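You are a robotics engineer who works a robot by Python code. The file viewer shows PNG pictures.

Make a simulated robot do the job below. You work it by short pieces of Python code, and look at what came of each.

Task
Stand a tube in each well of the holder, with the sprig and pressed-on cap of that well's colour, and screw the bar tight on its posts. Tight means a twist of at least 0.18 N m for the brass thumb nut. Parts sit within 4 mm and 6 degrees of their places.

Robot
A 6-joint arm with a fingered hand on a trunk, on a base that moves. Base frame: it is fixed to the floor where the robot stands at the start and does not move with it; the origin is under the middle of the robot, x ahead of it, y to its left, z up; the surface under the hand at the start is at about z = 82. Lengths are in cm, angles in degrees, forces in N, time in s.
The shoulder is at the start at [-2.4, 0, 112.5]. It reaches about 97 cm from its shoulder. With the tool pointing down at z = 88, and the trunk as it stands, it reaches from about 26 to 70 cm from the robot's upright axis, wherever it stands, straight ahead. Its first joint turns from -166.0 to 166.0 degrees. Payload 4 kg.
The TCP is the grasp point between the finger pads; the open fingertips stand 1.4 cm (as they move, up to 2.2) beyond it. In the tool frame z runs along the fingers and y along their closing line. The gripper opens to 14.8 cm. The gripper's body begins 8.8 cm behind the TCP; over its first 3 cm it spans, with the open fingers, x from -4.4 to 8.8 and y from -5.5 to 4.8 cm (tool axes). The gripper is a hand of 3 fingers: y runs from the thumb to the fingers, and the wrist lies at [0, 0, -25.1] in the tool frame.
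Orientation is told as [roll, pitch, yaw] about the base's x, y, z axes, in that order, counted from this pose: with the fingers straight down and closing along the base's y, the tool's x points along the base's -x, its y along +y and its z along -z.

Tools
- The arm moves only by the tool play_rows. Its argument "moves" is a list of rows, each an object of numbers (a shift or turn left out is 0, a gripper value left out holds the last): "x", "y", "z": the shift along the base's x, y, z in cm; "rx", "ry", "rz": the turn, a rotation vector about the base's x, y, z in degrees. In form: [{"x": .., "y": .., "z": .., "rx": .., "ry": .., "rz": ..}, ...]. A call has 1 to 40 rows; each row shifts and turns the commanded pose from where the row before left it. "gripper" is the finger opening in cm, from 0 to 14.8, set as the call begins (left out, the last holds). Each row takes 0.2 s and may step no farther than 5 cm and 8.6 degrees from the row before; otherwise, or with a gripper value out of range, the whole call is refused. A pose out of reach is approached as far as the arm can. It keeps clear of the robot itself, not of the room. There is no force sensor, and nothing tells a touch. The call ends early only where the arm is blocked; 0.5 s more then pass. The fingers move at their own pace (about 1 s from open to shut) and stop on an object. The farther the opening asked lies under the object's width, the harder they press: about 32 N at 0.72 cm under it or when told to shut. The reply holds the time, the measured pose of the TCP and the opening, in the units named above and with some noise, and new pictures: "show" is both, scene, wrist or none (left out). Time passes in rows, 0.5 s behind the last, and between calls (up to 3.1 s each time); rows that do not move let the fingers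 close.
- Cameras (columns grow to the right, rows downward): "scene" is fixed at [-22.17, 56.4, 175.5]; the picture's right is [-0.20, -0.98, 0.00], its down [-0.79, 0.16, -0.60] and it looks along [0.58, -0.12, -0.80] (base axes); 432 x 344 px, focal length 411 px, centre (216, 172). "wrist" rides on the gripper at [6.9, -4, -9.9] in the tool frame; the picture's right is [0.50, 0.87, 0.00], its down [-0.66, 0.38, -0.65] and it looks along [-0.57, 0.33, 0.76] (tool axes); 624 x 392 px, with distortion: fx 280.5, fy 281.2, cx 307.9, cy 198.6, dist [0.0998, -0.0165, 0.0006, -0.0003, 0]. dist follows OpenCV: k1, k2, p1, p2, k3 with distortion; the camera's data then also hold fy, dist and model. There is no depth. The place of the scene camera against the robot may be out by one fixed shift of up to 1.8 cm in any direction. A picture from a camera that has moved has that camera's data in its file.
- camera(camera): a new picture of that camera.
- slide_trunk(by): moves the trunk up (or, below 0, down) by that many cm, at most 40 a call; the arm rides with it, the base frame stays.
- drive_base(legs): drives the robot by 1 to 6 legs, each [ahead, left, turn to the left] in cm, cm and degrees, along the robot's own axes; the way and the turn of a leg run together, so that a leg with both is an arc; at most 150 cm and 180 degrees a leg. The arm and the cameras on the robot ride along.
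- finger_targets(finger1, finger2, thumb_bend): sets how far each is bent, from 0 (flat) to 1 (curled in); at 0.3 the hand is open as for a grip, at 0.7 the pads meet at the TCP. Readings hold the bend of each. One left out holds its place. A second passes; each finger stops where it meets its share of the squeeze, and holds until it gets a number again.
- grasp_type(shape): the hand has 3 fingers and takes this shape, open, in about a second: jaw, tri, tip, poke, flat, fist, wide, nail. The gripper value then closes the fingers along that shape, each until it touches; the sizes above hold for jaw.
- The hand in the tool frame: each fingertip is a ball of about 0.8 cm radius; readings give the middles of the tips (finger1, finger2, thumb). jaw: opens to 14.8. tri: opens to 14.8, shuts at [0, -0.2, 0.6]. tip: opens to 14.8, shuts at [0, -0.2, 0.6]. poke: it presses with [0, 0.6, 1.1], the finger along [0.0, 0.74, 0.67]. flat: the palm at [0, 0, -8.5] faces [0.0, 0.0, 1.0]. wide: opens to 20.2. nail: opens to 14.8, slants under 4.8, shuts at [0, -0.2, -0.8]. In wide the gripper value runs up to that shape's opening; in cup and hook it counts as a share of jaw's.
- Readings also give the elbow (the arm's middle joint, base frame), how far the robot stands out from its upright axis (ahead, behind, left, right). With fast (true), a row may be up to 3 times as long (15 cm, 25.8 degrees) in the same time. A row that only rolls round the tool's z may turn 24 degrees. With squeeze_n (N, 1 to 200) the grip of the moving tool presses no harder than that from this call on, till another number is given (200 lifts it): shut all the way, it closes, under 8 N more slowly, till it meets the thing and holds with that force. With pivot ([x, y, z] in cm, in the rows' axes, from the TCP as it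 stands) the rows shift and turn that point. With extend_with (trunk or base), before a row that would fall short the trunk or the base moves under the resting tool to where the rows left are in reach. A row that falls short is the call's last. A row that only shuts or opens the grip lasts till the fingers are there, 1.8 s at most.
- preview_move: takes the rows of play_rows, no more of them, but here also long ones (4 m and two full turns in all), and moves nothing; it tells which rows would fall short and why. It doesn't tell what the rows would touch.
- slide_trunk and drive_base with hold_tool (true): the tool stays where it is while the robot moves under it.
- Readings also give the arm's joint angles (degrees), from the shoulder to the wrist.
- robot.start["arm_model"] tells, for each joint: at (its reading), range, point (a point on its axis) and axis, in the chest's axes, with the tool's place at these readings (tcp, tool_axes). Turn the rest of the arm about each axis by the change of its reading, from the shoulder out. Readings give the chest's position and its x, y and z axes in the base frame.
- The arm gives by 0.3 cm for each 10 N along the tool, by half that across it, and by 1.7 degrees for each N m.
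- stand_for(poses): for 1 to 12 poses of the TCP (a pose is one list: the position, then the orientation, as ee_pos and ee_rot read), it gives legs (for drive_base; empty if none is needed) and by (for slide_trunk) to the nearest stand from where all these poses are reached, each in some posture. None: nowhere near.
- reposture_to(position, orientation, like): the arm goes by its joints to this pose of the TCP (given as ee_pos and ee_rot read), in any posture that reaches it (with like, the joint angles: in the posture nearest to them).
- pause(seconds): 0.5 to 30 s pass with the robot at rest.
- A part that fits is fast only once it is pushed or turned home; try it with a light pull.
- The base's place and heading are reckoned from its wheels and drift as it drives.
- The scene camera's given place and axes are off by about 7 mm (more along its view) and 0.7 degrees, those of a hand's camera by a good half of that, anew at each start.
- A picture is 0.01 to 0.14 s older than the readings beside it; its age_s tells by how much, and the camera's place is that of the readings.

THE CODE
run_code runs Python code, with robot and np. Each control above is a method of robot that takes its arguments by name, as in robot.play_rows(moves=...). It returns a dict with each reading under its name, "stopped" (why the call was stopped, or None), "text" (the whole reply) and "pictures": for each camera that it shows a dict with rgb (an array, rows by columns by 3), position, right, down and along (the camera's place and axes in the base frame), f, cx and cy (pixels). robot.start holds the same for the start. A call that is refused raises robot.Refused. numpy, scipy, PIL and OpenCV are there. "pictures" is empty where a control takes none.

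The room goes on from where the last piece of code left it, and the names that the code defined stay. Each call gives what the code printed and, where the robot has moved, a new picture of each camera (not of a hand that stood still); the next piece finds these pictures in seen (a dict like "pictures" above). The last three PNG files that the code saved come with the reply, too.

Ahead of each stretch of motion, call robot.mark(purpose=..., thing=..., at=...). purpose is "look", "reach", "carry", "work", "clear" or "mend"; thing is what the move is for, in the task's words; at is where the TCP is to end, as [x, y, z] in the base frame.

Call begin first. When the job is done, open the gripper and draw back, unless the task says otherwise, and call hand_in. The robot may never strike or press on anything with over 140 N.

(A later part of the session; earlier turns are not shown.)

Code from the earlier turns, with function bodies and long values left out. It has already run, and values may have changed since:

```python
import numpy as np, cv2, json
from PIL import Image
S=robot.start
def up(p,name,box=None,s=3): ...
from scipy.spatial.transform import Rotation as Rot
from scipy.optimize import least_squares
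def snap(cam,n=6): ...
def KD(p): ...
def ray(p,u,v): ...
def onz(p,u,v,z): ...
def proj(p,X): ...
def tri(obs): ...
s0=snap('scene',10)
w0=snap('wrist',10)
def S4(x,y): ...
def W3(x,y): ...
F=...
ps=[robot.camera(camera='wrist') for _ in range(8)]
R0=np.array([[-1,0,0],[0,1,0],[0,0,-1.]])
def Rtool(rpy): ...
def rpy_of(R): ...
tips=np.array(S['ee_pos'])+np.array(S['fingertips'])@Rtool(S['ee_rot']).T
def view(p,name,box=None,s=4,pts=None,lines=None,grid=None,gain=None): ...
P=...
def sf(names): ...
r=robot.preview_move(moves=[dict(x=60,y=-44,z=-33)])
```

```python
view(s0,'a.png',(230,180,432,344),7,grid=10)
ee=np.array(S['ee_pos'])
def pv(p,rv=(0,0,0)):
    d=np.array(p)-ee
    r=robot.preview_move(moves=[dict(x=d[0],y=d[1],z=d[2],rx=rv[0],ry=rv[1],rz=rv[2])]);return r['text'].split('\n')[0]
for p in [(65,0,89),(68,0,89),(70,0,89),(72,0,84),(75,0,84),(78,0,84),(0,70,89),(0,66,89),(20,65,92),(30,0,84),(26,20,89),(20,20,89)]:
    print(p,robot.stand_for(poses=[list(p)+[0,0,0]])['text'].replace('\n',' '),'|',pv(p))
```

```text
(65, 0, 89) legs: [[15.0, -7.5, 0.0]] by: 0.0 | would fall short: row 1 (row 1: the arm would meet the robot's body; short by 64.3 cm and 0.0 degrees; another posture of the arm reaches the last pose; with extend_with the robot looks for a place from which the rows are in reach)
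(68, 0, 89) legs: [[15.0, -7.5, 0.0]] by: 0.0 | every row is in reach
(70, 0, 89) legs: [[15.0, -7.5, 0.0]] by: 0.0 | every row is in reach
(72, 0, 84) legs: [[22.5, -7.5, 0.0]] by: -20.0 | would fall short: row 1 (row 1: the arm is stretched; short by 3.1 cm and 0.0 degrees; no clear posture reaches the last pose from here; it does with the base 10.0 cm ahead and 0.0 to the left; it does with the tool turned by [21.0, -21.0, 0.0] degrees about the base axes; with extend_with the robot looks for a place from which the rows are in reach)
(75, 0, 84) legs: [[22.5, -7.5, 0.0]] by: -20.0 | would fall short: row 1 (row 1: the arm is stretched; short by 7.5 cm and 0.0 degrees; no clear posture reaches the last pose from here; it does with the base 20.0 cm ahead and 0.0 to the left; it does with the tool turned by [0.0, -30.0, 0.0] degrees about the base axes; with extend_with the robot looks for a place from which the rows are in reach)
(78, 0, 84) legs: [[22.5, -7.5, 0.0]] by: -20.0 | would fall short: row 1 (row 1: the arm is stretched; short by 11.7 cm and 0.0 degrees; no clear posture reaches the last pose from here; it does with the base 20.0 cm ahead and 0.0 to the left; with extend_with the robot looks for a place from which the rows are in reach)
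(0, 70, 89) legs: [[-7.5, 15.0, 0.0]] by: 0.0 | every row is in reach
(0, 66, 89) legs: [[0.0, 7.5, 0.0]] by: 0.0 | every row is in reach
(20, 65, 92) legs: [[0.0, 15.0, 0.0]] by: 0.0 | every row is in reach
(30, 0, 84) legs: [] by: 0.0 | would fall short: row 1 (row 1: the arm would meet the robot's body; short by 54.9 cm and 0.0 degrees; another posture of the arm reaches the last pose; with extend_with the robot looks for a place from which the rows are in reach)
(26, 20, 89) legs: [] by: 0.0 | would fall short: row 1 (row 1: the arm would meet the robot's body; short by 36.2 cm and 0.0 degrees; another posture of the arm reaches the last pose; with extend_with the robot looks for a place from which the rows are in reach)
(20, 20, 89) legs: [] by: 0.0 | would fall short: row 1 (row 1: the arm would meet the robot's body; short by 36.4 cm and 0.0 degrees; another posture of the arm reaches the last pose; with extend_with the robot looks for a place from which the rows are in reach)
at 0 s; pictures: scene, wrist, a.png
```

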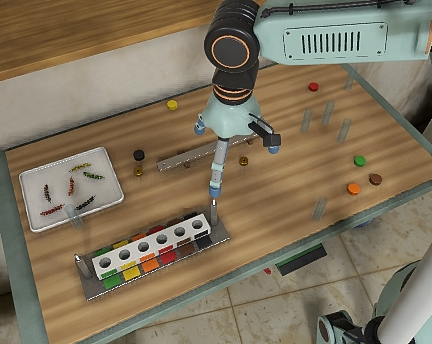

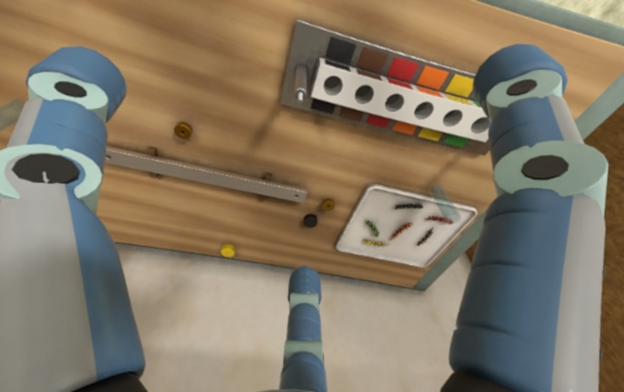

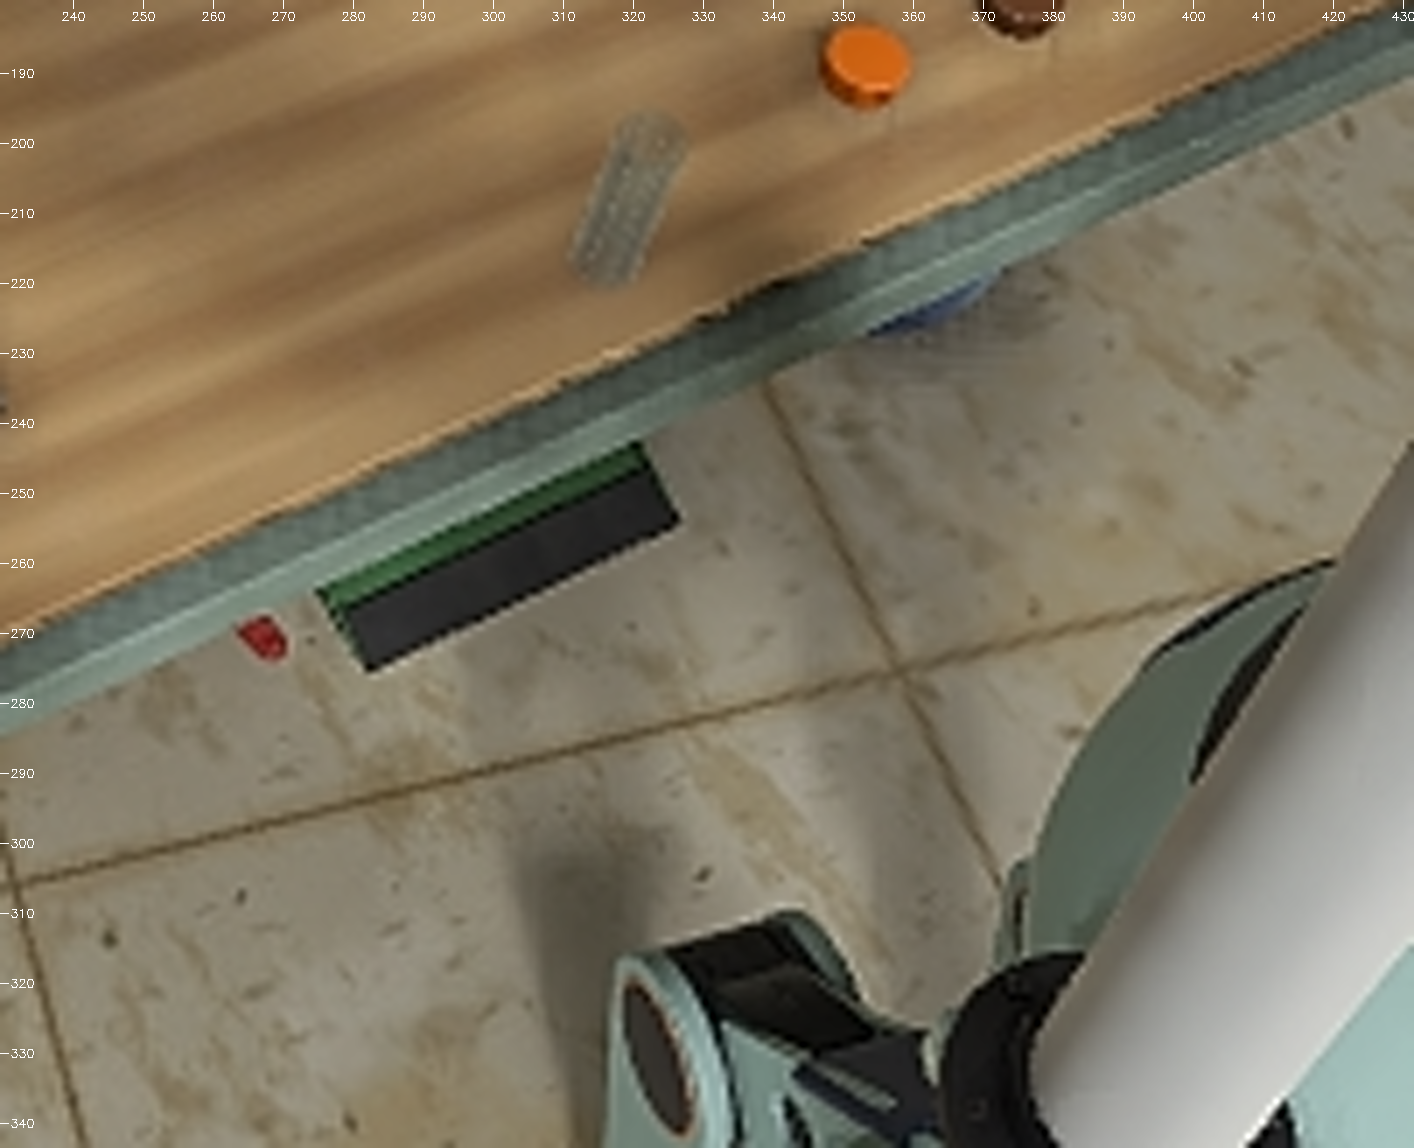

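```python
def pvr(rows):
    r=robot.preview_move(moves=rows);return r['text'].split('\n')[0][:330]
def split(d,rv,n): return [dict(x=d[0]/n,y=d[1]/n,z=d[2]/n,rx=rv[0]/n,ry=rv[1]/n,rz=rv[2]/n) for _ in range(n)]
for p,rz in [((26,20,89),0),((26,20,100),0),((26,20,89),-45),((26,20,89),45),((26,20,89),90),((26,20,89),-90),((55,12,89),0),((30,0,84),0),((40,0,84),0),((22.8,44.4,90),0)]:
    print(p,rz,pvr(split(np.array(p)-ee,(0,0,rz),20)))
```

```text
(26, 20, 89) 0 would fall short: row 1, 2, 3, 4, 5, 6, 7, 8, 9, 10, 11, 12, 13, 14, 15, 16, 17, 18, 19, 20 (row 1: the arm would meet the robot's body; short by 0.9 cm and 0.0 degrees; another posture of the arm reaches the last pose; with extend_with the robot looks for a place from which the rows are in reach)
(26, 20, 100) 0 would fall short: row 1, 2, 3, 4, 5, 6, 7, 8, 9, 10, 11, 12, 13, 14, 15, 16, 17, 18, 19, 20 (row 1: the arm would meet the robot's body; short by 0.8 cm and 0.0 degrees; another posture of the arm reaches the last pose; with extend_with the robot looks for a place from which the rows are in reach)
(26, 20, 89) -45 would fall short: row 1, 2, 3, 4, 5, 6, 7, 8, 9, 10, 11, 12, 13, 14, 15, 16, 17, 18, 19, 20 (row 1: the arm would meet the robot's body; short by 0.9 cm and 1.0 degrees; another posture of the arm reaches the last pose; with extend_with the robot looks for a place from which the rows are in reach)
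(26, 20, 89) 45 would fall short: row 1, 2, 3, 4, 5, 6, 7, 8, 9, 10, 11, 12, 13, 14, 15, 16, 17, 18, 19, 20 (row 1: the arm would meet the robot's body; short by 0.9 cm and 1.0 degrees; another posture of the arm reaches the last pose; with extend_with the robot looks for a place from which the rows are in reach)
(26, 20, 89) 90 would fall short: row 1, 2, 3, 4, 5, 6, 7, 8, 9, 10, 11, 12, 13, 14, 15, 16, 17, 18, 19, 20 (row 1: the arm would meet the robot's body; short by 0.9 cm and 2.0 degrees; another posture of the arm reaches the last pose; with extend_with the robot looks for a place from which the rows are in reach)
(26, 20, 89) -90 would fall short: row 1, 2, 3, 4, 5, 6, 7, 8, 9, 10, 11, 12, 13, 14, 15, 16, 17, 18, 19, 20 (row 1: the arm would meet the robot's body; short by 0.9 cm and 2.0 degrees; another posture of the arm reaches the last pose; with extend_with the robot looks for a place from which the rows are in reach)
(55, 12, 89) 0 every row is in reach
(30, 0, 84) 0 would fall short: row 1, 2, 3, 4, 5, 6, 7, 8, 9, 10, 11, 12, 13, 14, 15, 16, 17, 18, 19, 20 (row 1: the arm would meet the robot's body; short by 2.1 cm and 0.0 degrees; another posture of the arm reaches the last pose; with extend_with the robot looks for a place from which the rows are in reach)
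(40, 0, 84) 0 would fall short: row 1, 2, 3, 4, 5, 6, 7, 8, 9, 10, 11, 12, 13, 14, 15, 16, 17, 18, 19, 20 (row 1: the arm would meet the robot's body; short by 1.9 cm and 0.0 degrees; another posture of the arm reaches the last pose; with extend_with the robot looks for a place from which the rows are in reach)
(22.8, 44.4, 90) 0 every row is in reach
at 0 s; pictures: scene, wrist
```

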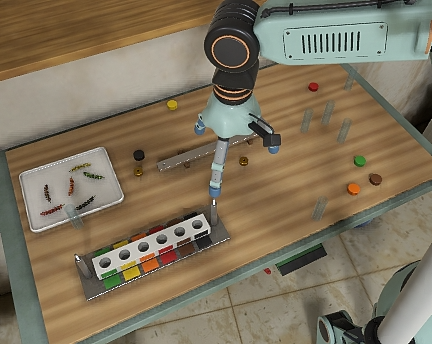

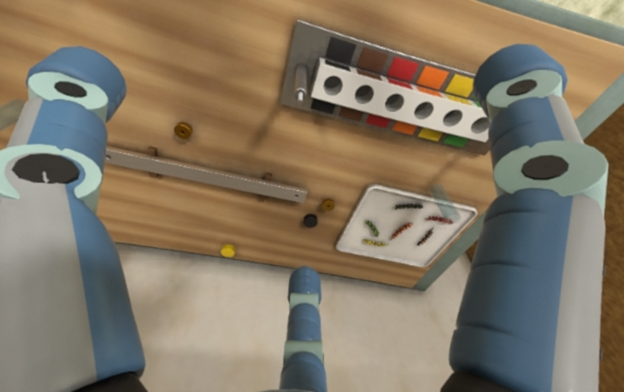

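```python
for p in [(85,20,90),(90,30,90),(95,30,90),(100,30,90),(110,30,90),(130,30,90),(-100,0,90),(40,-70,90),(20,140,90)]:
    print(p,robot.stand_for(poses=[list(p)+[0,0,0]])['text'].replace('\n',' '))
AM=S['arm_model']; q0=np.array(AM['at']); PT=np.array(AM['point']); AX=np.array(AM['axis'])
TA=np.array(AM['tool_axes']); print(TA)
def chest(r):
    return np.array(r['chest position']),np.array(r['chest axes']).T
def fk(q,ch):
    Rm=np.eye(3);t=np.zeros(3);pts=[]
    for i in range(7):
        pts.append(Rm@PT[i]+t)
        if i==2: continue
        Ri=Rot.from_rotvec(AX[i]/np.linalg.norm(AX[i])*np.radians(q[i]-q0[i])).as_matrix()
        t=t+Rm@(PT[i]-Ri@PT[i]);Rm=Rm@Ri
    c,C=ch
    return c+C@(Rm@np.array(AM['tcp'])+t),C@Rm@TA.T,[c+C@x for x in pts]
ch0=chest(S)
p,Rr,pts=fk(q0,ch0);print(p,Rr,np.array(pts))
RG=np.array(AM['range'])
def ik(p,R,qs,ch):
    idx=[0,1,3,4,5,6]
    def f(x):
        q=np.zeros(7);q[idx]=x
        a,b,_=fk(q,ch)
        return np.r_[a-p,30*Rot.from_matrix(b@R.T).as_rotvec()]
    r=least_squares(f,np.array(qs,float)[idx],x_scale=50)
    q=np.zeros(7);q[idx]=r.x
    return q,np.abs(r.fun).max()
for p in [(26,0,88),(30,0,84),(70,0,88),(26,20,89)]:
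    print(p,*ik(np.array(p),R0,q0,ch0))
```

```text
(85, 20, 90) legs: None by: None
(90, 30, 90) legs: None by: None
(95, 30, 90) legs: None by: None
(100, 30, 90) legs: None by: None
(110, 30, 90) legs: None by: None
(130, 30, 90) legs: None by: None
(-100, 0, 90) legs: [[-45.0, 15.0, 0.0]] by: 0.0
(40, -70, 90) legs: [[15.0, -22.5, 0.0]] by: 0.0
(20, 140, 90) legs: None by: None
[[-0.99  0.   -0.13]
 [ 0.    1.    0.  ]
 [ 0.13  0.   -0.99]]
[ 22.76  44.33 116.81] [[-1.  0.  0.]
 [ 0.  1.  0.]
 [-0.  0. -1.]] [[ -4.67  -0.07  95.93]
 [ -2.46  -0.07 112.53]
 [  0.34   2.86 123.01]
 [  8.29  12.99 146.15]
 [ 13.45  23.42 147.29]
 [ 22.74  44.32 141.88]
 [ 22.75  44.32 134.88]]
(26, 0, 88) [ -0.13  13.88   0.   145.99  -0.11  12.52 -89.77] 1.265504367964354e-11
(30, 0, 84) [ -0.11  23.9    0.   138.66  -0.12   9.84 -89.77] 1.8424650694015554e-11
(70, 0, 88) [ -0.05  76.18   0.    12.09  -0.01  84.07 -89.95] 0.03793884356841204
(26, 20, 89) [-35.62  18.31   0.   134.69 -12.28  21.26 -43.15] 4.405364961712621e-13
at 0 s; pictures: scene, wrist
```

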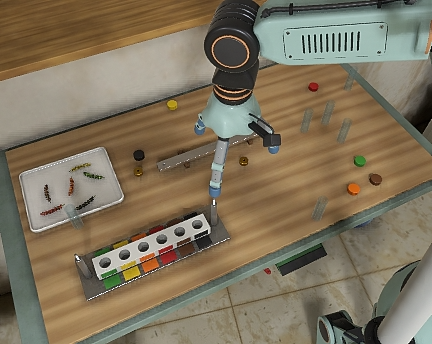

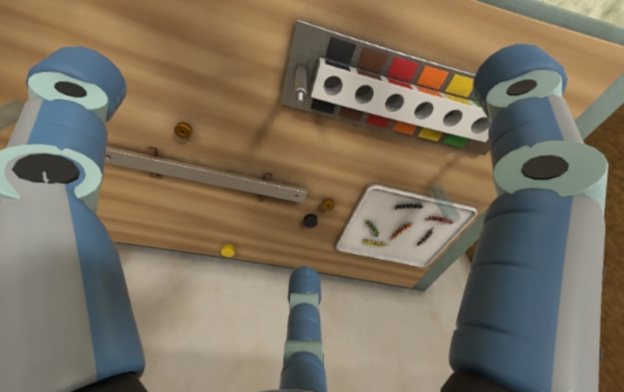

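```python
def tail(p,rv=(0,0,0)):
    d=np.array(p)-ee
    r=robot.preview_move(moves=[dict(x=d[0],y=d[1],z=d[2],rx=rv[0],ry=rv[1],rz=rv[2])]);t=r['text'].split('\n')[0]
    return t[t.find('degrees;')+8:][:130] if 'degrees;' in t else t
for z in(78,68,60):
    for x in(60,64,68,70,72,74): print((x,0,z),tail((x,0,z)))
for z in(68,):
    for y in(68,70,72,74): print((0,y,z),tail((0,y,z)),'|',(-10,y,z),tail((-10,y,z)))
for x in(-70,-74,-78,-82): print((x,25,68),tail((x,25,68)))
```

```text
(60, 0, 78)  another posture of the arm reaches the last pose; with extend_with the robot looks for a place from which the rows are in reach)
(64, 0, 78) every row is in reach
(68, 0, 78) every row is in reach
(70, 0, 78)  no clear posture reaches the last pose from here; it does with the base 10.0 cm ahead and 0.0 to the left; it does with the tool 
(72, 0, 78)  no clear posture reaches the last pose from here; it does with the base 10.0 cm ahead and 0.0 to the left; it does with the tool 
(74, 0, 78)  no clear posture reaches the last pose from here; it does with the base 10.0 cm ahead and 0.0 to the left; it does with the tool 
(60, 0, 68)  another posture of the arm reaches the last pose; with extend_with the robot looks for a place from which the rows are in reach)
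(64, 0, 68) every row is in reach
(68, 0, 68)  the last pose is in reach with the trunk moved by -10.0 cm; with extend_with the robot looks for a place from which the rows are 
(70, 0, 68)  the last pose is in reach with the trunk moved by -25.0 cm; with extend_with the robot looks for a place from which the rows are 
(72, 0, 68)  no clear posture reaches the last pose from here; it does with the base 10.0 cm ahead and 0.0 to the left; it does with the tool 
(74, 0, 68)  no clear posture reaches the last pose from here; it does with the base 20.0 cm ahead and 0.0 to the left; with extend_with the r
(60, 0, 60) every row is in reach
(64, 0, 60) every row is in reach
(68, 0, 60)  the last pose is in reach with the trunk moved by -15.0 cm; with extend_with the robot looks for a place from which the rows are 
(70, 0, 60)  the last pose is in reach with the trunk moved by -25.0 cm; with extend_with the robot looks for a place from which the rows are 
(72, 0, 60)  no clear posture reaches the last pose from here; it does with the base 10.0 cm ahead and 0.0 to the left and the trunk moved by 
(74, 0, 60)  no clear posture reaches the last pose from here; it does with the base 20.0 cm ahead and 0.0 to the left; with extend_with the r
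(0, 68, 68) every row is in reach | (-10, 68, 68) every row is in reach
(0, 70, 68) every row is in reach | (-10, 70, 68)  the last pose is in reach with the trunk moved by -5.0 cm; with extend_with the robot looks for a place from which the rows are i
(0, 72, 68)  the last pose is in reach with the trunk moved by -15.0 cm; with extend_with the robot looks for a place from which the rows are  | (-10, 72, 68)  the last pose is in reach with the trunk moved by -15.0 cm; with extend_with the robot looks for a place from which the rows are 
(0, 74, 68)  no clear posture reaches the last pose from here; it does with the base 0.0 cm ahead and 10.0 to the left; it does with the tool  | (-10, 74, 68)  no clear posture reaches the last pose from here; it does with the base 0.0 cm ahead and 10.0 to the left; it does with the tool 
(-70, 25, 68)  the last pose is in reach with the trunk moved by -5.0 cm; with extend_with the robot looks for a place from which the rows are i
(-74, 25, 68)  no clear posture reaches the last pose from here; it does with the base -7.1 cm ahead and 7.1 to the left and the trunk moved by 
(-78, 25, 68)  no clear posture reaches the last pose from here; it does with the base -20.0 cm ahead and 0.0 to the left; with extend_with the 
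(-82, 25, 68)  no clear posture reaches the last pose from here; it does with the base -20.0 cm ahead and 0.0 to the left and the trunk moved by
at 0 s; pictures: scene, wrist
```

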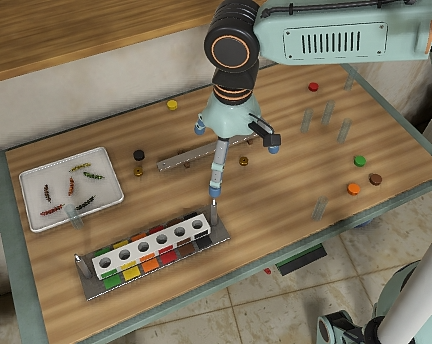

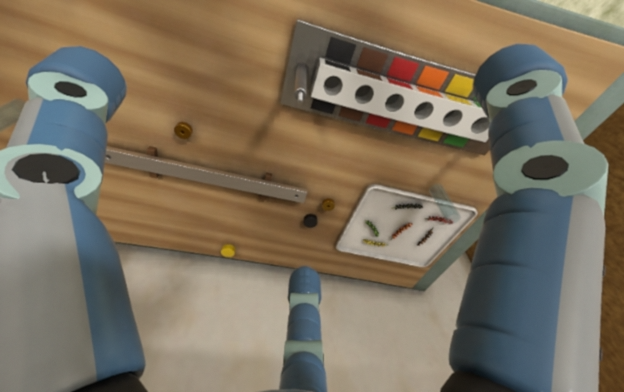

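```python
import re
def rows_to(a,b,n,rv=(0,0,0)): return split(np.array(b,float)-np.array(a,float),rv,n)
sh=np.array([-2.4,0])
for ang in(-40,-20,0,20,35,50,65,85):
    u=np.array([np.cos(np.radians(ang)),np.sin(np.radians(ang))])
    a=np.r_[sh+55*u,105];b=np.r_[sh+25*u,105]
    mid=np.array([45,30,105.]) if ang<50 else np.array([25,50,105.])
    rows=rows_to(ee,mid,1)+rows_to(mid,a,1)+rows_to(a,b,30)
    t=robot.preview_move(moves=rows)['text'].split('\n')[0]
    m=re.search(r'\(row (\d+): ([^;]*)',t)
    if m:
        k=int(m.group(1))-3;p=a+(b-a)*k/30
        print(ang,'r',55-k,m.group(2),ik(p,R0,q0,ch0)[0])
    else: print(ang,t)
```

```text
-40 every row is in reach
-20 every row is in reach
0 every row is in reach
20 every row is in reach
35 every row is in reach
50 every row is in reach
65 r 47 the arm would meet the robot's body [-67.78  16.98   0.   104.27  -8.48  56.15 -17.65]
85 r 56 the arm would meet the robot's body [-87.36  32.17   0.    83.65  -8.45  64.07   1.05]
at 0 s; pictures: scene, wrist
```

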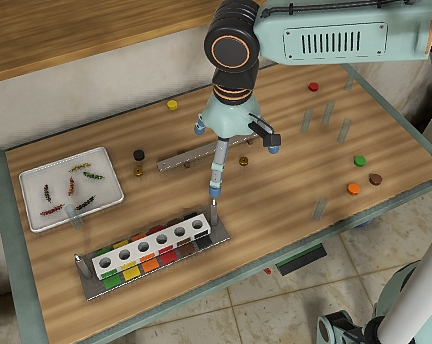

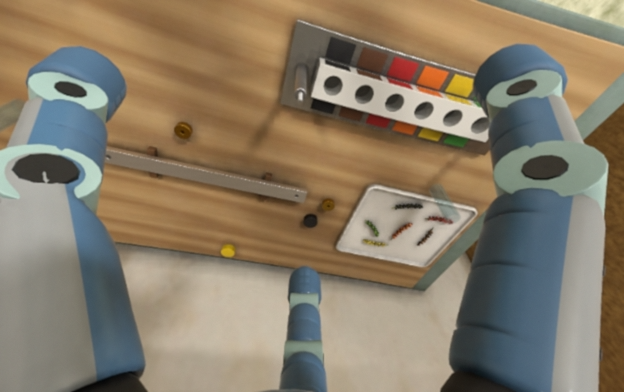

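```python
nn=np.array([.972,.235]);tt=np.array([-.235,.972])
def sfp(p):
    r=robot.stand_for(poses=[list(map(float,p))+[0,0,0]])
    L=r['legs']
    if L is None: return None
    b=np.array(L[0][:2]) if L else np.zeros(2)
    return L,r['by'],'r=%.1f n=%.1f t=%.1f'%(np.linalg.norm(np.array(p[:2])-b),b@nn,b@tt)
for d in(56,60,64,68,72,76,80): print('free',d,sfp((-d*.5,-d*.866,83.5)),sfp((-d*.5,-d*.866,89)))
for n in range(56,90,3):
    p=n*nn+25*tt; print('table',n,sfp((p[0],p[1],83.5)),sfp((p[0],p[1],92)))
```

```text
free 56 ([], 0.0, 'r=56.0 n=0.0 t=0.0') ([], 0.0, 'r=56.0 n=0.0 t=0.0')
free 60 ([[0.0, -7.5, 0.0]], 0.0, 'r=53.6 n=-1.8 t=-7.3') ([[0.0, -7.5, 0.0]], 0.0, 'r=53.6 n=-1.8 t=-7.3')
free 64 ([[0.0, -7.5, 0.0]], 0.0, 'r=57.6 n=-1.8 t=-7.3') ([[0.0, -7.5, 0.0]], 0.0, 'r=57.6 n=-1.8 t=-7.3')
free 68 ([[-7.5, -7.5, 0.0]], 0.0, 'r=57.8 n=-9.1 t=-5.5') ([[-7.5, -7.5, 0.0]], 0.0, 'r=57.8 n=-9.1 t=-5.5')
free 72 ([[-7.5, -15.0, 0.0]], 0.0, 'r=55.3 n=-10.8 t=-12.8') ([[0.0, -15.0, 0.0]], 0.0, 'r=59.5 n=-3.5 t=-14.6')
free 76 ([[-7.5, -15.0, 0.0]], 0.0, 'r=59.3 n=-10.8 t=-12.8') ([[-7.5, -15.0, 0.0]], 0.0, 'r=59.3 n=-10.8 t=-12.8')
free 80 ([[-7.5, -22.5, 0.0]], 0.0, 'r=57.0 n=-12.6 t=-20.1') ([[-7.5, -22.5, 0.0]], 0.0, 'r=57.0 n=-12.6 t=-20.1')
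table 56 ([[7.5, 0.0, 0.0]], 0.0, 'r=55.6 n=7.3 t=-1.8') ([[7.5, 0.0, 0.0]], 0.0, 'r=55.6 n=7.3 t=-1.8')
table 59 ([[7.5, 7.5, 0.0]], 0.0, 'r=53.6 n=9.1 t=5.5') ([[7.5, 7.5, 0.0]], 0.0, 'r=53.6 n=9.1 t=5.5')
table 62 ([[7.5, 7.5, 0.0]], 0.0, 'r=56.4 n=9.1 t=5.5') ([[7.5, 7.5, 0.0]], 0.0, 'r=56.4 n=9.1 t=5.5')
table 65 ([[7.5, 15.0, 0.0]], 0.0, 'r=55.5 n=10.8 t=12.8') ([[7.5, 15.0, 0.0]], 0.0, 'r=55.5 n=10.8 t=12.8')
table 68 ([[7.5, 22.5, 0.0]], 0.0, 'r=55.6 n=12.6 t=20.1') ([[7.5, 22.5, 0.0]], 0.0, 'r=55.6 n=12.6 t=20.1')
table 71 ([[7.5, 22.5, 0.0]], 0.0, 'r=58.6 n=12.6 t=20.1') ([[7.5, 22.5, 0.0]], 0.0, 'r=58.6 n=12.6 t=20.1')
table 74 ([[15.0, 37.5, 0.0], [0.0, 0.0, 15.0]], -20.0, 'r=51.2 n=23.4 t=32.9') ([[15.0, 37.5, 0.0], [0.0, 0.0, 15.0]], -20.0, 'r=51.2 n=23.4 t=32.9')
table 77 ([[15.0, 37.5, 0.0], [0.0, 0.0, 15.0]], -20.0, 'r=54.2 n=23.4 t=32.9') ([[15.0, 37.5, 0.0], [0.0, 0.0, 15.0]], -20.0, 'r=54.2 n=23.4 t=32.9')
table 80 ([[15.0, 37.5, 0.0], [0.0, 0.0, 15.0]], -20.0, 'r=57.2 n=23.4 t=32.9') ([[15.0, 37.5, 0.0], [0.0, 0.0, 15.0]], -20.0, 'r=57.2 n=23.4 t=32.9')
table 83 ([[15.0, 37.5, 0.0], [0.0, 0.0, 15.0]], -20.0, 'r=60.1 n=23.4 t=32.9') ([[15.0, 37.5, 0.0], [0.0, 0.0, 15.0]], -20.0, 'r=60.1 n=23.4 t=32.9')
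table 86 ([[15.0, 37.5, 0.0], [0.0, 0.0, 15.0]], -20.0, 'r=63.1 n=23.4 t=32.9') ([[15.0, 45.0, 0.0], [0.0, 0.0, 60.0]], -20.0, 'r=62.7 n=25.2 t=40.2')
table 89 None None
at 0 s; pictures: scene, wrist
```

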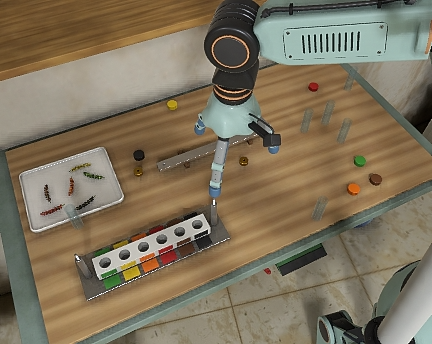

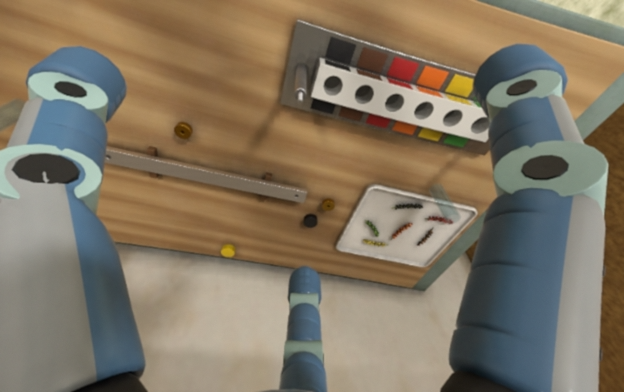

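```python
def camR(p): return np.stack([p['right'],p['down'],p['along']],1)
def adj(p,d):
    """d: 3 shift (cam axes, cm) + 3 rot (cam axes, deg)"""
    q=dict(p);C=camR(p);U,_,Vt=np.linalg.svd(C);C=U@Vt
    q['position']=np.array(p['position'])+C@d[:3]
    C=C@Rot.from_rotvec(np.radians(d[3:6])).as_matrix()
    q['right'],q['down'],q['along']=C.T
    return q
names=list(F)
X0=np.array([tri([(s0,*S4(*F[k][0])),(w0,*W3(*F[k][1]))])[0] for k in names])
tipuv=np.array([[214.3,191.3],[199.3,129.0],[273.1,148.3]])
def res(x):
    a=adj(s0,x[:6]);b=adj(w0,x[6:12]);X=x[12:].reshape(-1,3)
    r=[(proj(a,X)-np.array([S4(*F[k][0]) for k in names])).ravel()/.5,(proj(b,X)-np.array([W3(*F[k][1]) for k in names])).ravel()/.6,(proj(a,tips)-tipuv).ravel()/1.5,
       x[:3]/1.2,x[3:6]/.5,(x[6:9]-[.3,0,0])/[.08,.25,.25],x[9:12]/.3,(X[:5,2]-X[:5,2].mean())/.05,[(X[names.index('ycap'),2]-83.2)/.4,(X[names.index('kcap'),2]-83.2)/.4,(X[names.index('platecorner'),2]-82.6)/.5,(X[names.index('nut1'),2]-X[names.index('nut2'),2])/.05]]
    return np.concatenate(r)
r=least_squares(res,np.r_[np.zeros(12),X0.ravel()]);print(r.cost,r.x[:6],r.x[6:12])
for k,X in zip(names,r.x[12:].reshape(-1,3)):print(k,X)
dS=r.x[:6].copy();dW=r.x[6:12].copy();sc=adj(s0,dS)
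def circ(c,r,n=48,R=None):
    a=np.linspace(0,2*np.pi,n+1);P=np.stack([r*np.cos(a),r*np.sin(a),0*a],1)
    if R is not None:P=P@R.T
    return P+np.array(c,float)
TB={k:onz(sc,*uv,82) for k,uv in {'t1':(304,129.3),'t2':(324.5,121.7),'t3':(340.5,139.5),'t4':(347.5,87.2),'t5':(316,216.7),'t6':(78.5,225)}.items()}
L=[]
for k,p in TB.items():
    print(k,p);L+=[proj(sc,circ(p,1.1)),proj(sc,circ(p+[0,0,8],1.1))]
view(sc,'a.png',(290,55,390,230),8,lines=L,grid=10);view(sc,'b.png',(50,190,110,240),12,lines=L,grid=10)
```

```text
3.6576311080013184 [ 0.13  0.96 -0.3  -0.16  0.04 -0.5 ] [ 0.3   0.04  0.16 -0.   -0.03  0.17]
wblack [26.44 50.77 86.33]
wbrown [25.28 55.28 86.33]
wred [24.11 59.82 86.33]
worange [22.96 64.33 86.33]
wyellow [21.82 68.83 86.33]
ycap [72.67 51.01 83.22]
kcap [53.97 63.08 83.29]
nut1 [47.7  63.78 83.65]
nut2 [45.8  34.13 83.65]
barhole [47.72 56.42 84.83]
posttop [27.48 46.37 94.66]
platecorner [22.89 43.2  82.81]
t1 [54.91 12.81 82.  ]
t2 [56.72  5.53 82.  ]
t3 [48.87  3.38 82.  ]
t4 [70.17 -7.51 82.  ]
t5 [24.94 19.62 82.  ]
t6 [34.43 80.33 82.  ]
at 0 s; pictures: a.png, b.png
```

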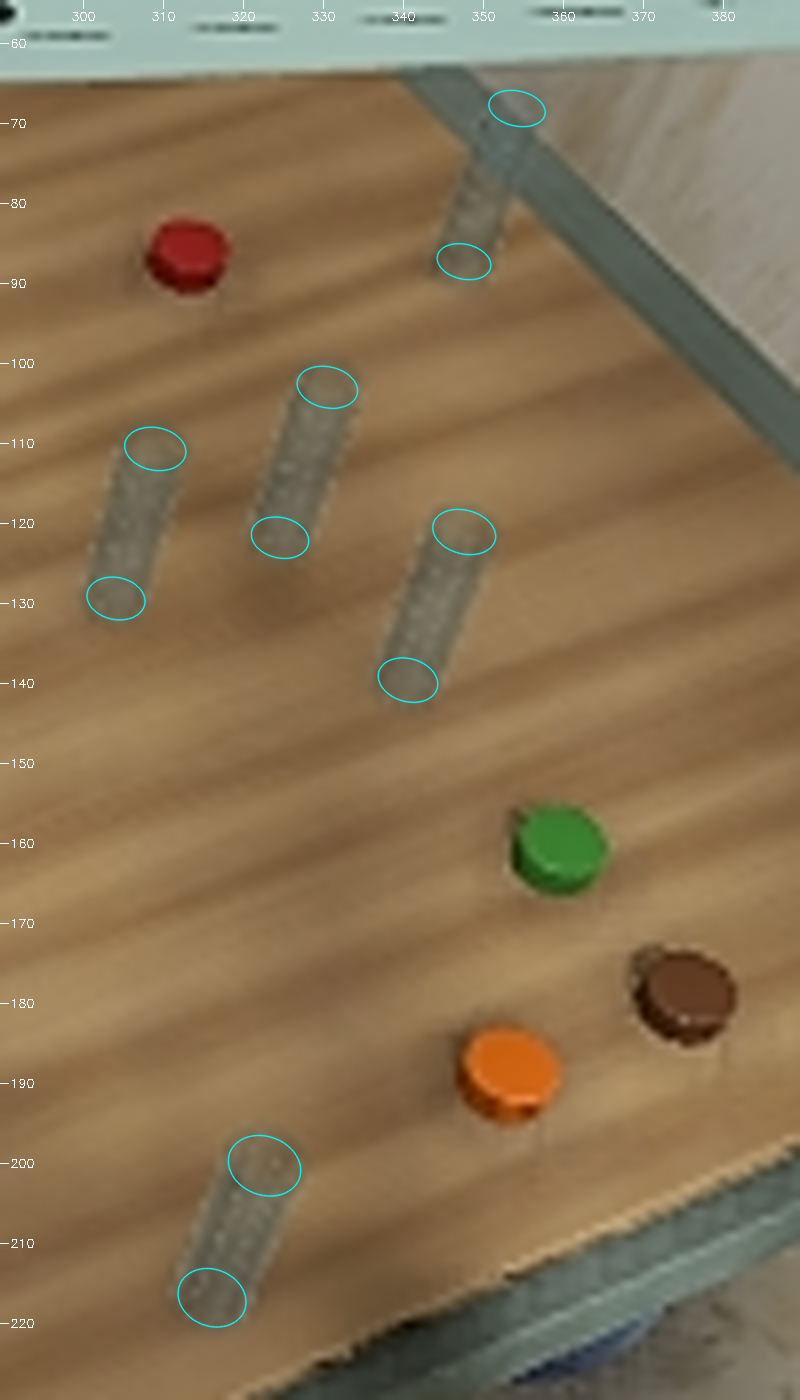

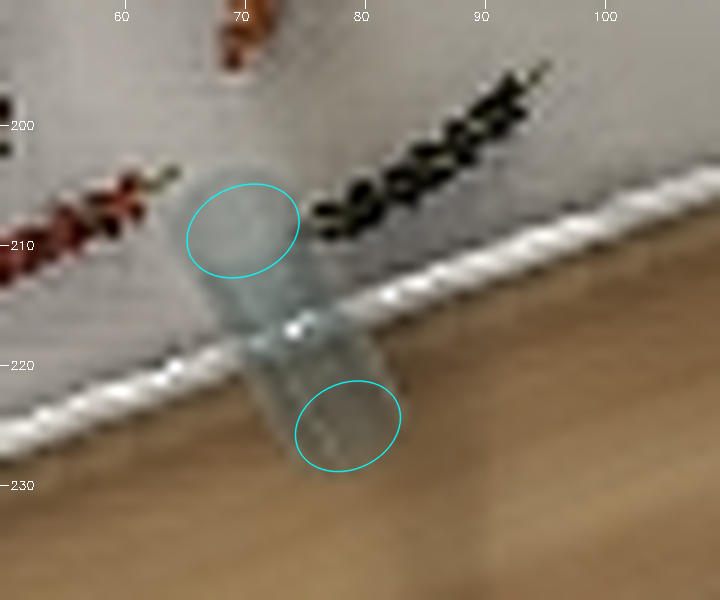

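```python
from scipy.spatial.transform import Slerp
CP=np.array([22.8,44.43,116.78]);CR=R0.copy();LAST=S;LOG=[]
def Ryaw(psi): return Rot.from_euler('z',psi,degrees=True).as_matrix()@R0
def plan(wps,v=4.2,w=7.5,blend=4.0,vend=None,p0=None,Rs0=None,acc=1.6):
    """wps: list of (pos,R or None). Corner-blended path with eased ends -> list of (pos,R)"""
    P=[np.array(CP if p0 is None else p0,float)];Rs=[CR if Rs0 is None else Rs0]
    for p,R in wps: P.append(np.array(p,float));Rs.append(Rs[-1] if R is None else R)
    P=np.array(P);rr=Rot.from_matrix(np.array(Rs))
    seg=[max(np.linalg.norm(P[i+1]-P[i]),np.degrees((rr[i+1]*rr[i].inv()).magnitude())*v/w,1e-4) for i in range(len(P)-1)]
    s=np.r_[0,np.cumsum(seg)];sl=Slerp(s,rr)
    lin=lambda x:np.array([np.interp(x,s,P[:,k]) for k in range(3)])
    bl=blend if hasattr(blend,'__len__') else [blend]*len(P)
    def at(x):
        for i in range(1,len(P)-1):
            b=min(bl[i-1],seg[i-1]*.5,seg[i]*.5)
            if b>0 and abs(x-s[i])<b:
                u=(x-s[i]+b)/(2*b)
                pa,pb=lin(s[i]-b),lin(s[i]+b)
                ra,rb=sl(s[i]-b),sl(s[i]+b)
                va=(ra*rr[i].inv()).as_rotvec();vb=(rb*rr[i].inv()).as_rotvec()
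                return (1-u)**2*pa+2*u*(1-u)*P[i]+u*u*pb,(Rot.from_rotvec((1-u)**2*va+u*u*vb)*rr[i]).as_matrix()
        return lin(x),sl(min(max(x,0),s[-1])).as_matrix()
    L=s[-1];g=np.linspace(0,L,2001)
    ae=acc if vend is None else vend
    vv=np.minimum(v,np.minimum(np.sqrt(2*acc*g+.05),np.sqrt(2*ae*(L-g)+.02)))
    T=np.r_[0,np.cumsum(np.diff(g)/(.5*(vv[1:]+vv[:-1])))]
    n=max(1,int(np.ceil(T[-1])))
    return [at(np.interp(T[-1]*k/n,T,g)) for k in range(1,n+1)]
def torows(path,p0=None,Ra=None):
    p=CP if p0 is None else p0;R=CR if Ra is None else Ra;rows=[]
    for q,Q in path:
        d=q-p;rv=np.degrees(Rot.from_matrix(Q@R.T).as_rotvec())
        rows.append(dict(x=float(d[0]),y=float(d[1]),z=float(d[2]),rx=float(rv[0]),ry=float(rv[1]),rz=float(rv[2])));p,R=q,Q
    return rows
def status(r):
    e=np.array(r['ee_pos']);Rm=Rtool(r['ee_rot'])
    print('t',r['time_s'],'ee',e,r['ee_rot'],'err',e-CP,np.degrees(Rot.from_matrix(Rm@CR.T).as_rotvec()),'w',r['gripper_width'],'stop',r['stopped'])
def play(path,quiet=False,**kw):
    global CP,CR,LAST
    rows=torows(path)
    r=robot.play_rows(moves=rows,**kw);LAST=r;LOG.append(r)
    CP,CR=np.array(path[-1][0]),path[-1][1]
    if not quiet or r['stopped']: status(r)
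    if r['stopped'] or 'short' in r['text']: print(r['text']); raise RuntimeError('stopped')
    return r
def check(path):
    t=robot.preview_move(moves=torows(path))['text'].split('\n')[0]
    return t
def go(wps,gripper=None,squeeze=None,pre=True,show=None,**kw):
    path=plan(wps,**kw)
    if pre:
        t=check(path[:40])
        if not t.startswith('every row'): print(t); raise RuntimeError('preview')
    k={}
    if gripper is not None:k['gripper']=gripper
    if squeeze is not None:k['squeeze_n']=squeeze
    if show:k['show']=show
    assert len(path)<=40,len(path)
    return play(path,**k)
def grip(w,squeeze=None,n=1):
    k=dict(gripper=w)
    if squeeze:k['squeeze_n']=squeeze
    return play([(CP.copy(),CR)]*n,**k)
def mark(p,t,at): robot.mark(purpose=p,thing=t,at=[float(x) for x in at])
mark('reach','tube for the black well',[24.9,19.6,89])
r=go([((32,38,109),Ryaw(-7)),((24.9,19.6,101),Ryaw(-20)),((24.9,19.6,95.5),None)],gripper=5.0)
print(r['text'])
w1=snap('wrist',4);s1=snap('scene',4)
view(adj(w1,dW),'a.png',None,3,lines=[proj(adj(w1,dW),circ(TB['t5']+[0,0,z],1.2)) for z in(0,8.1)],grid=20)
view(s1,'b.png',None,3)
```

```text
t 3.0 ee [24.9  19.68 95.63] [-0.1, 0.2, -19.7] err [0.   0.08 0.13] [-0.03  0.22  0.3 ] w 4.95 stop None
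time_s: 3.0
ee_pos: [24.9, 19.68, 95.63]
ee_rot: [-0.1, 0.2, -19.7]
gripper_width: 4.95
shape: jaw
bend: [0.57, 0.57, 0.57]
fingertips: [[2.97, 1.59, 0.61], [-2.89, 1.59, 0.58], [0.02, -3.29, 0.67]]
joint angles: [-37.1, 7.2, 0.0, 135.0, -8.5, 32.2, -26.1]
elbow: [8.92, 5.39, 147.95]
joints allow a turn about the tool's z of: [200.0, -140.0]
trunk travel left (down, up): [-27.5, 4.2]
robot x, y, heading: [-0.03, 0.18, -0.0]
stands out: [31.9, 27.8, 34.5, 26.0]
chest position: [-5.42, -0.07, 112.93]
chest axes: [[0.9912, 0.0, -0.1323], [0.0, 1.0, 0.0], [0.1323, 0.0, 0.9912]]
at 3 s; pictures: scene, wrist, a.png, b.png
```

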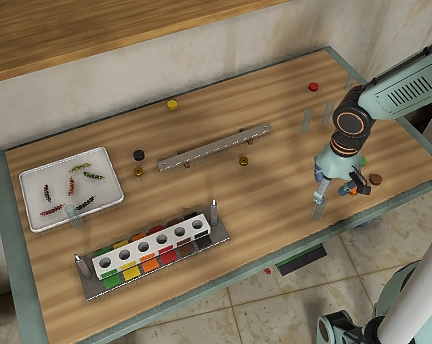

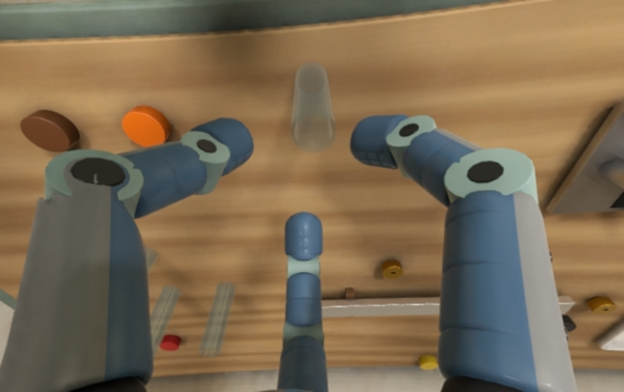

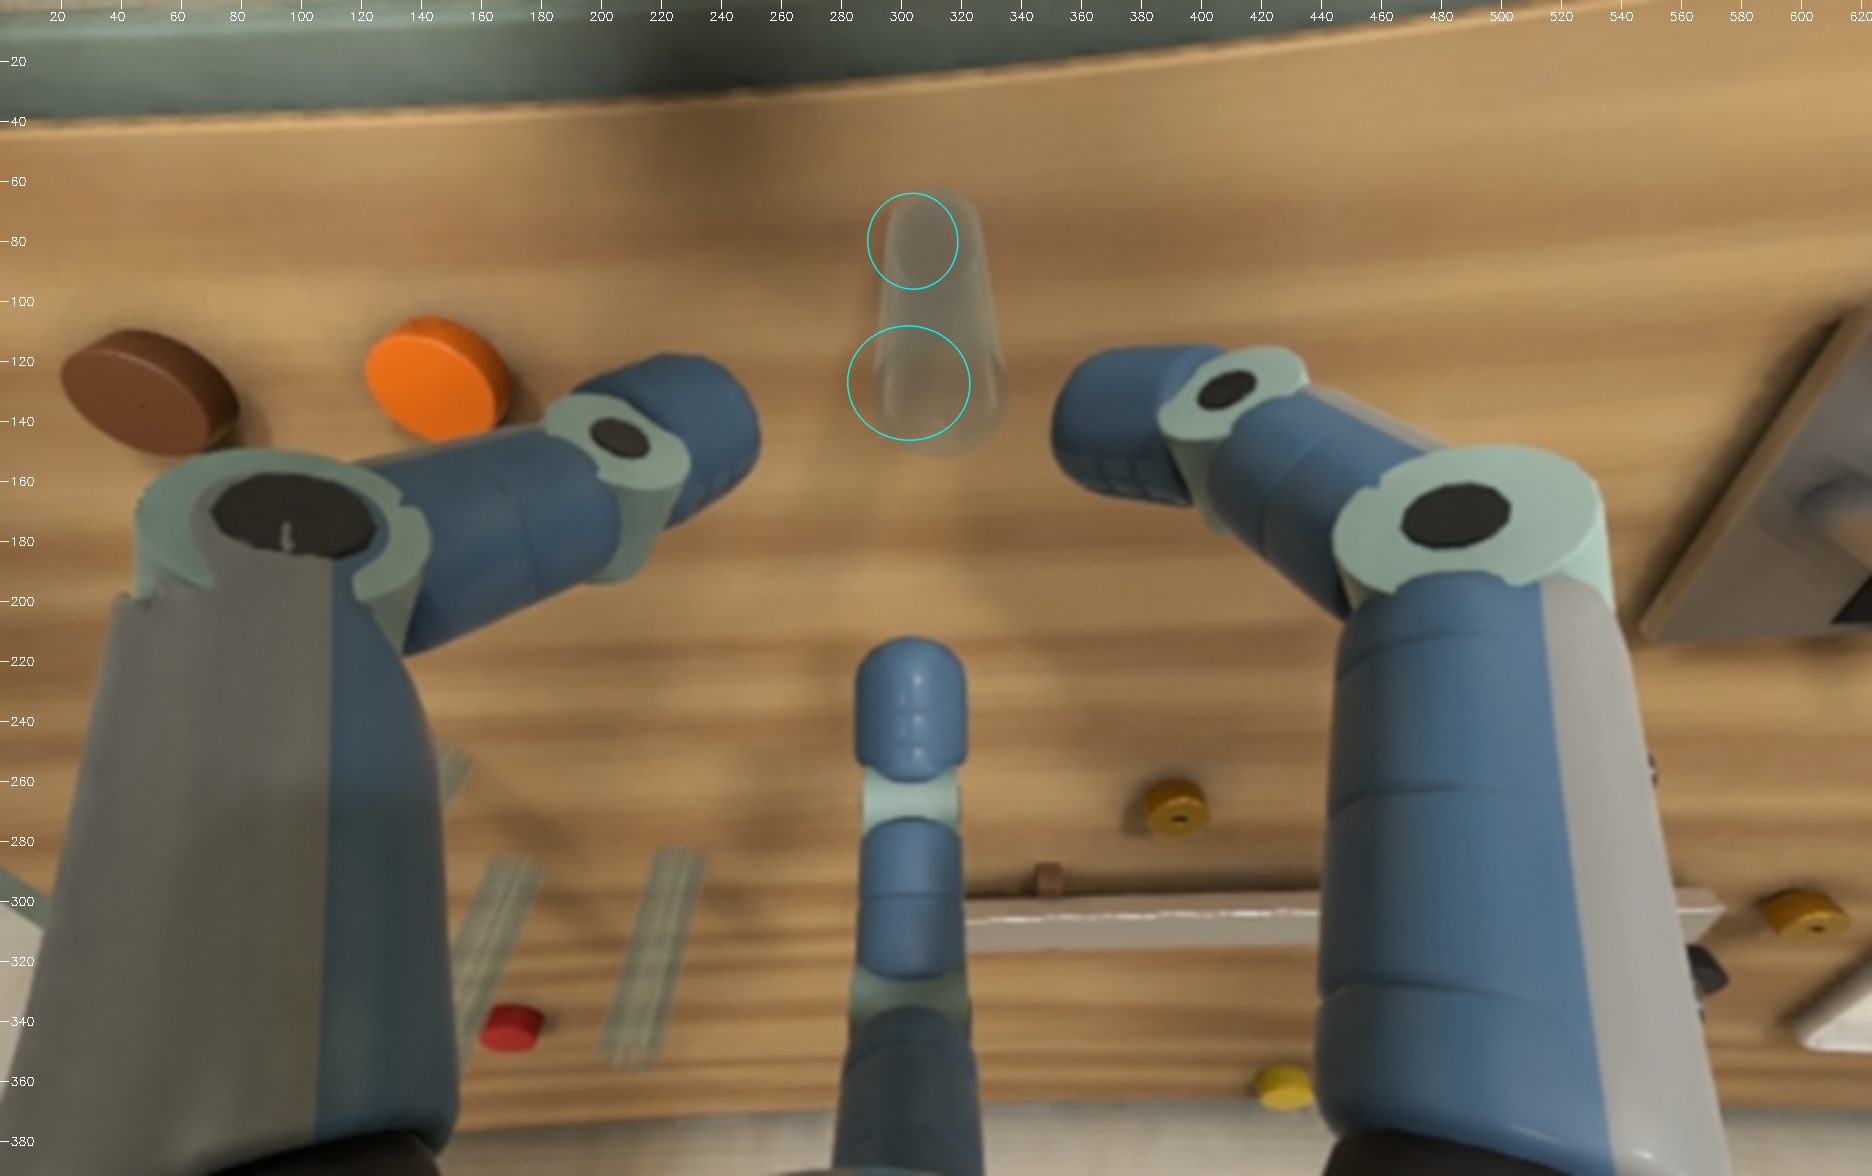

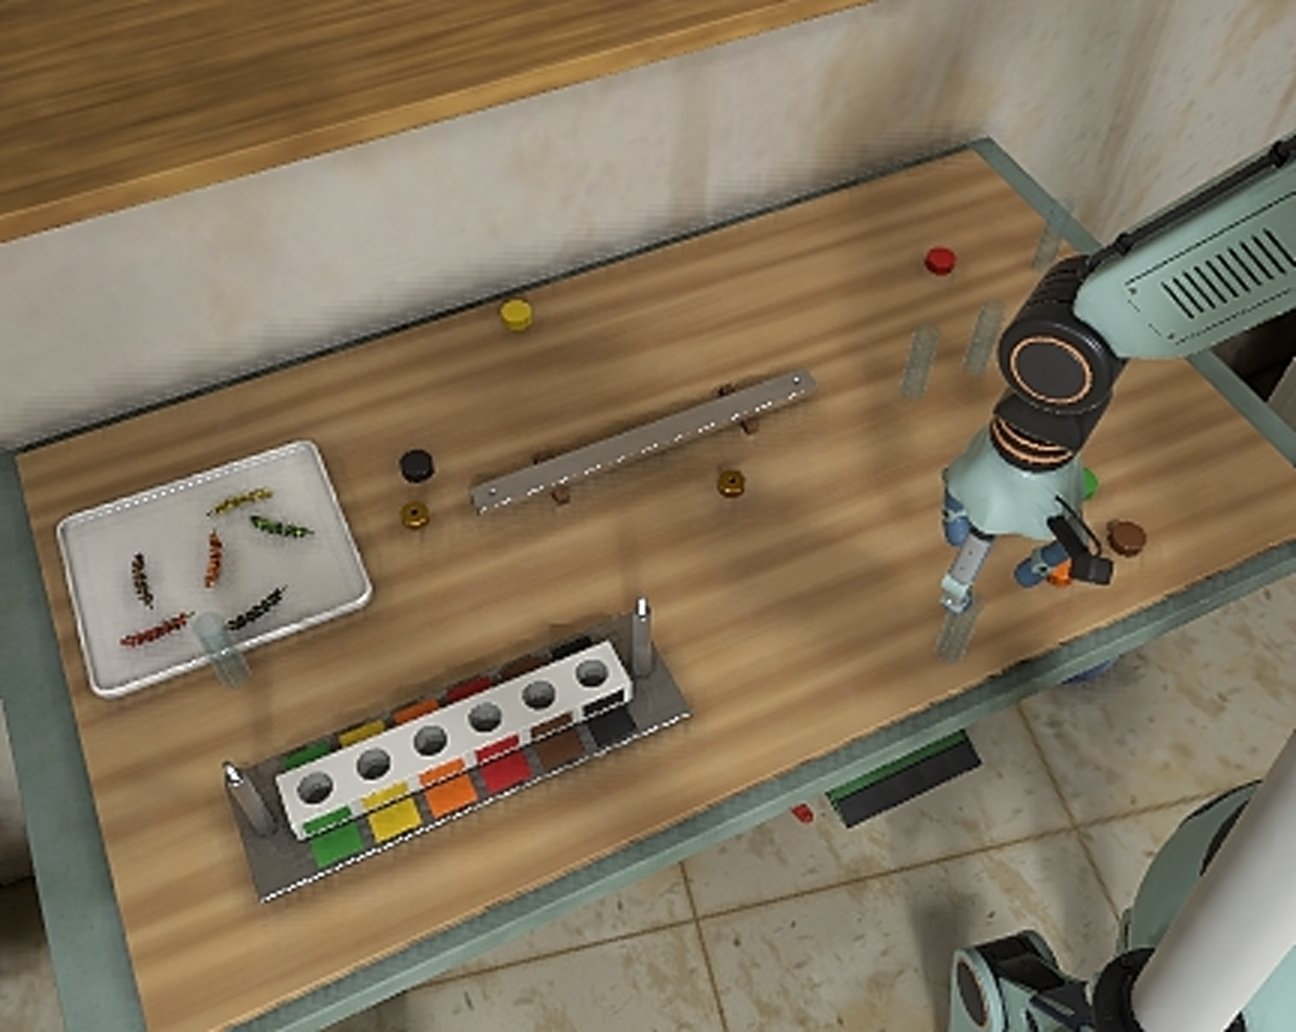

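```python
w1=snap('wrist',8)
view(w1,'a.png',(230,40,390,280),6,grid=10,gain=1)
view(w1,'b.png',(340,190,624,392),6,grid=10)
view(w1,'c.png',(0,90,260,392),5,grid=10)
print({k:v for k,v in w1.items() if k not in('rgb','last')})
Rt=Rtool(LAST['ee_rot']);print(Rt.T@(w1['position']-np.array(LAST['ee_pos'])),Rt.T@camR(w1))
Rt=Rtool(S['ee_rot']);print(Rt.T@(w0['position']-np.array(S['ee_pos'])),Rt.T@camR(w0))
```

```text
{'position': array([ 17.24,  18.26, 105.51]), 'right': array([-0.18,  0.98, -0.  ]), 'down': array([0.75, 0.14, 0.65]), 'along': array([ 0.64,  0.12, -0.76]), 'f': 280.5, 'cx': 307.9, 'cy': 198.6, 'fy': 281.2, 'dist': array([ 0.1 , -0.02,  0.  , -0.  ,  0.  ]), 'model': 'radial', 'age_s': 0.02}
[ 6.77 -3.94 -9.85] [[ 0.5  -0.66 -0.57]
 [ 0.87  0.38  0.33]
 [ 0.   -0.65  0.76]]
[  6.72  -4.01 -10.02] [[ 0.5  -0.66 -0.56]
 [ 0.87  0.38  0.33]
 [ 0.   -0.65  0.76]]
at 3 s; pictures: a.png, b.png, c.png
```

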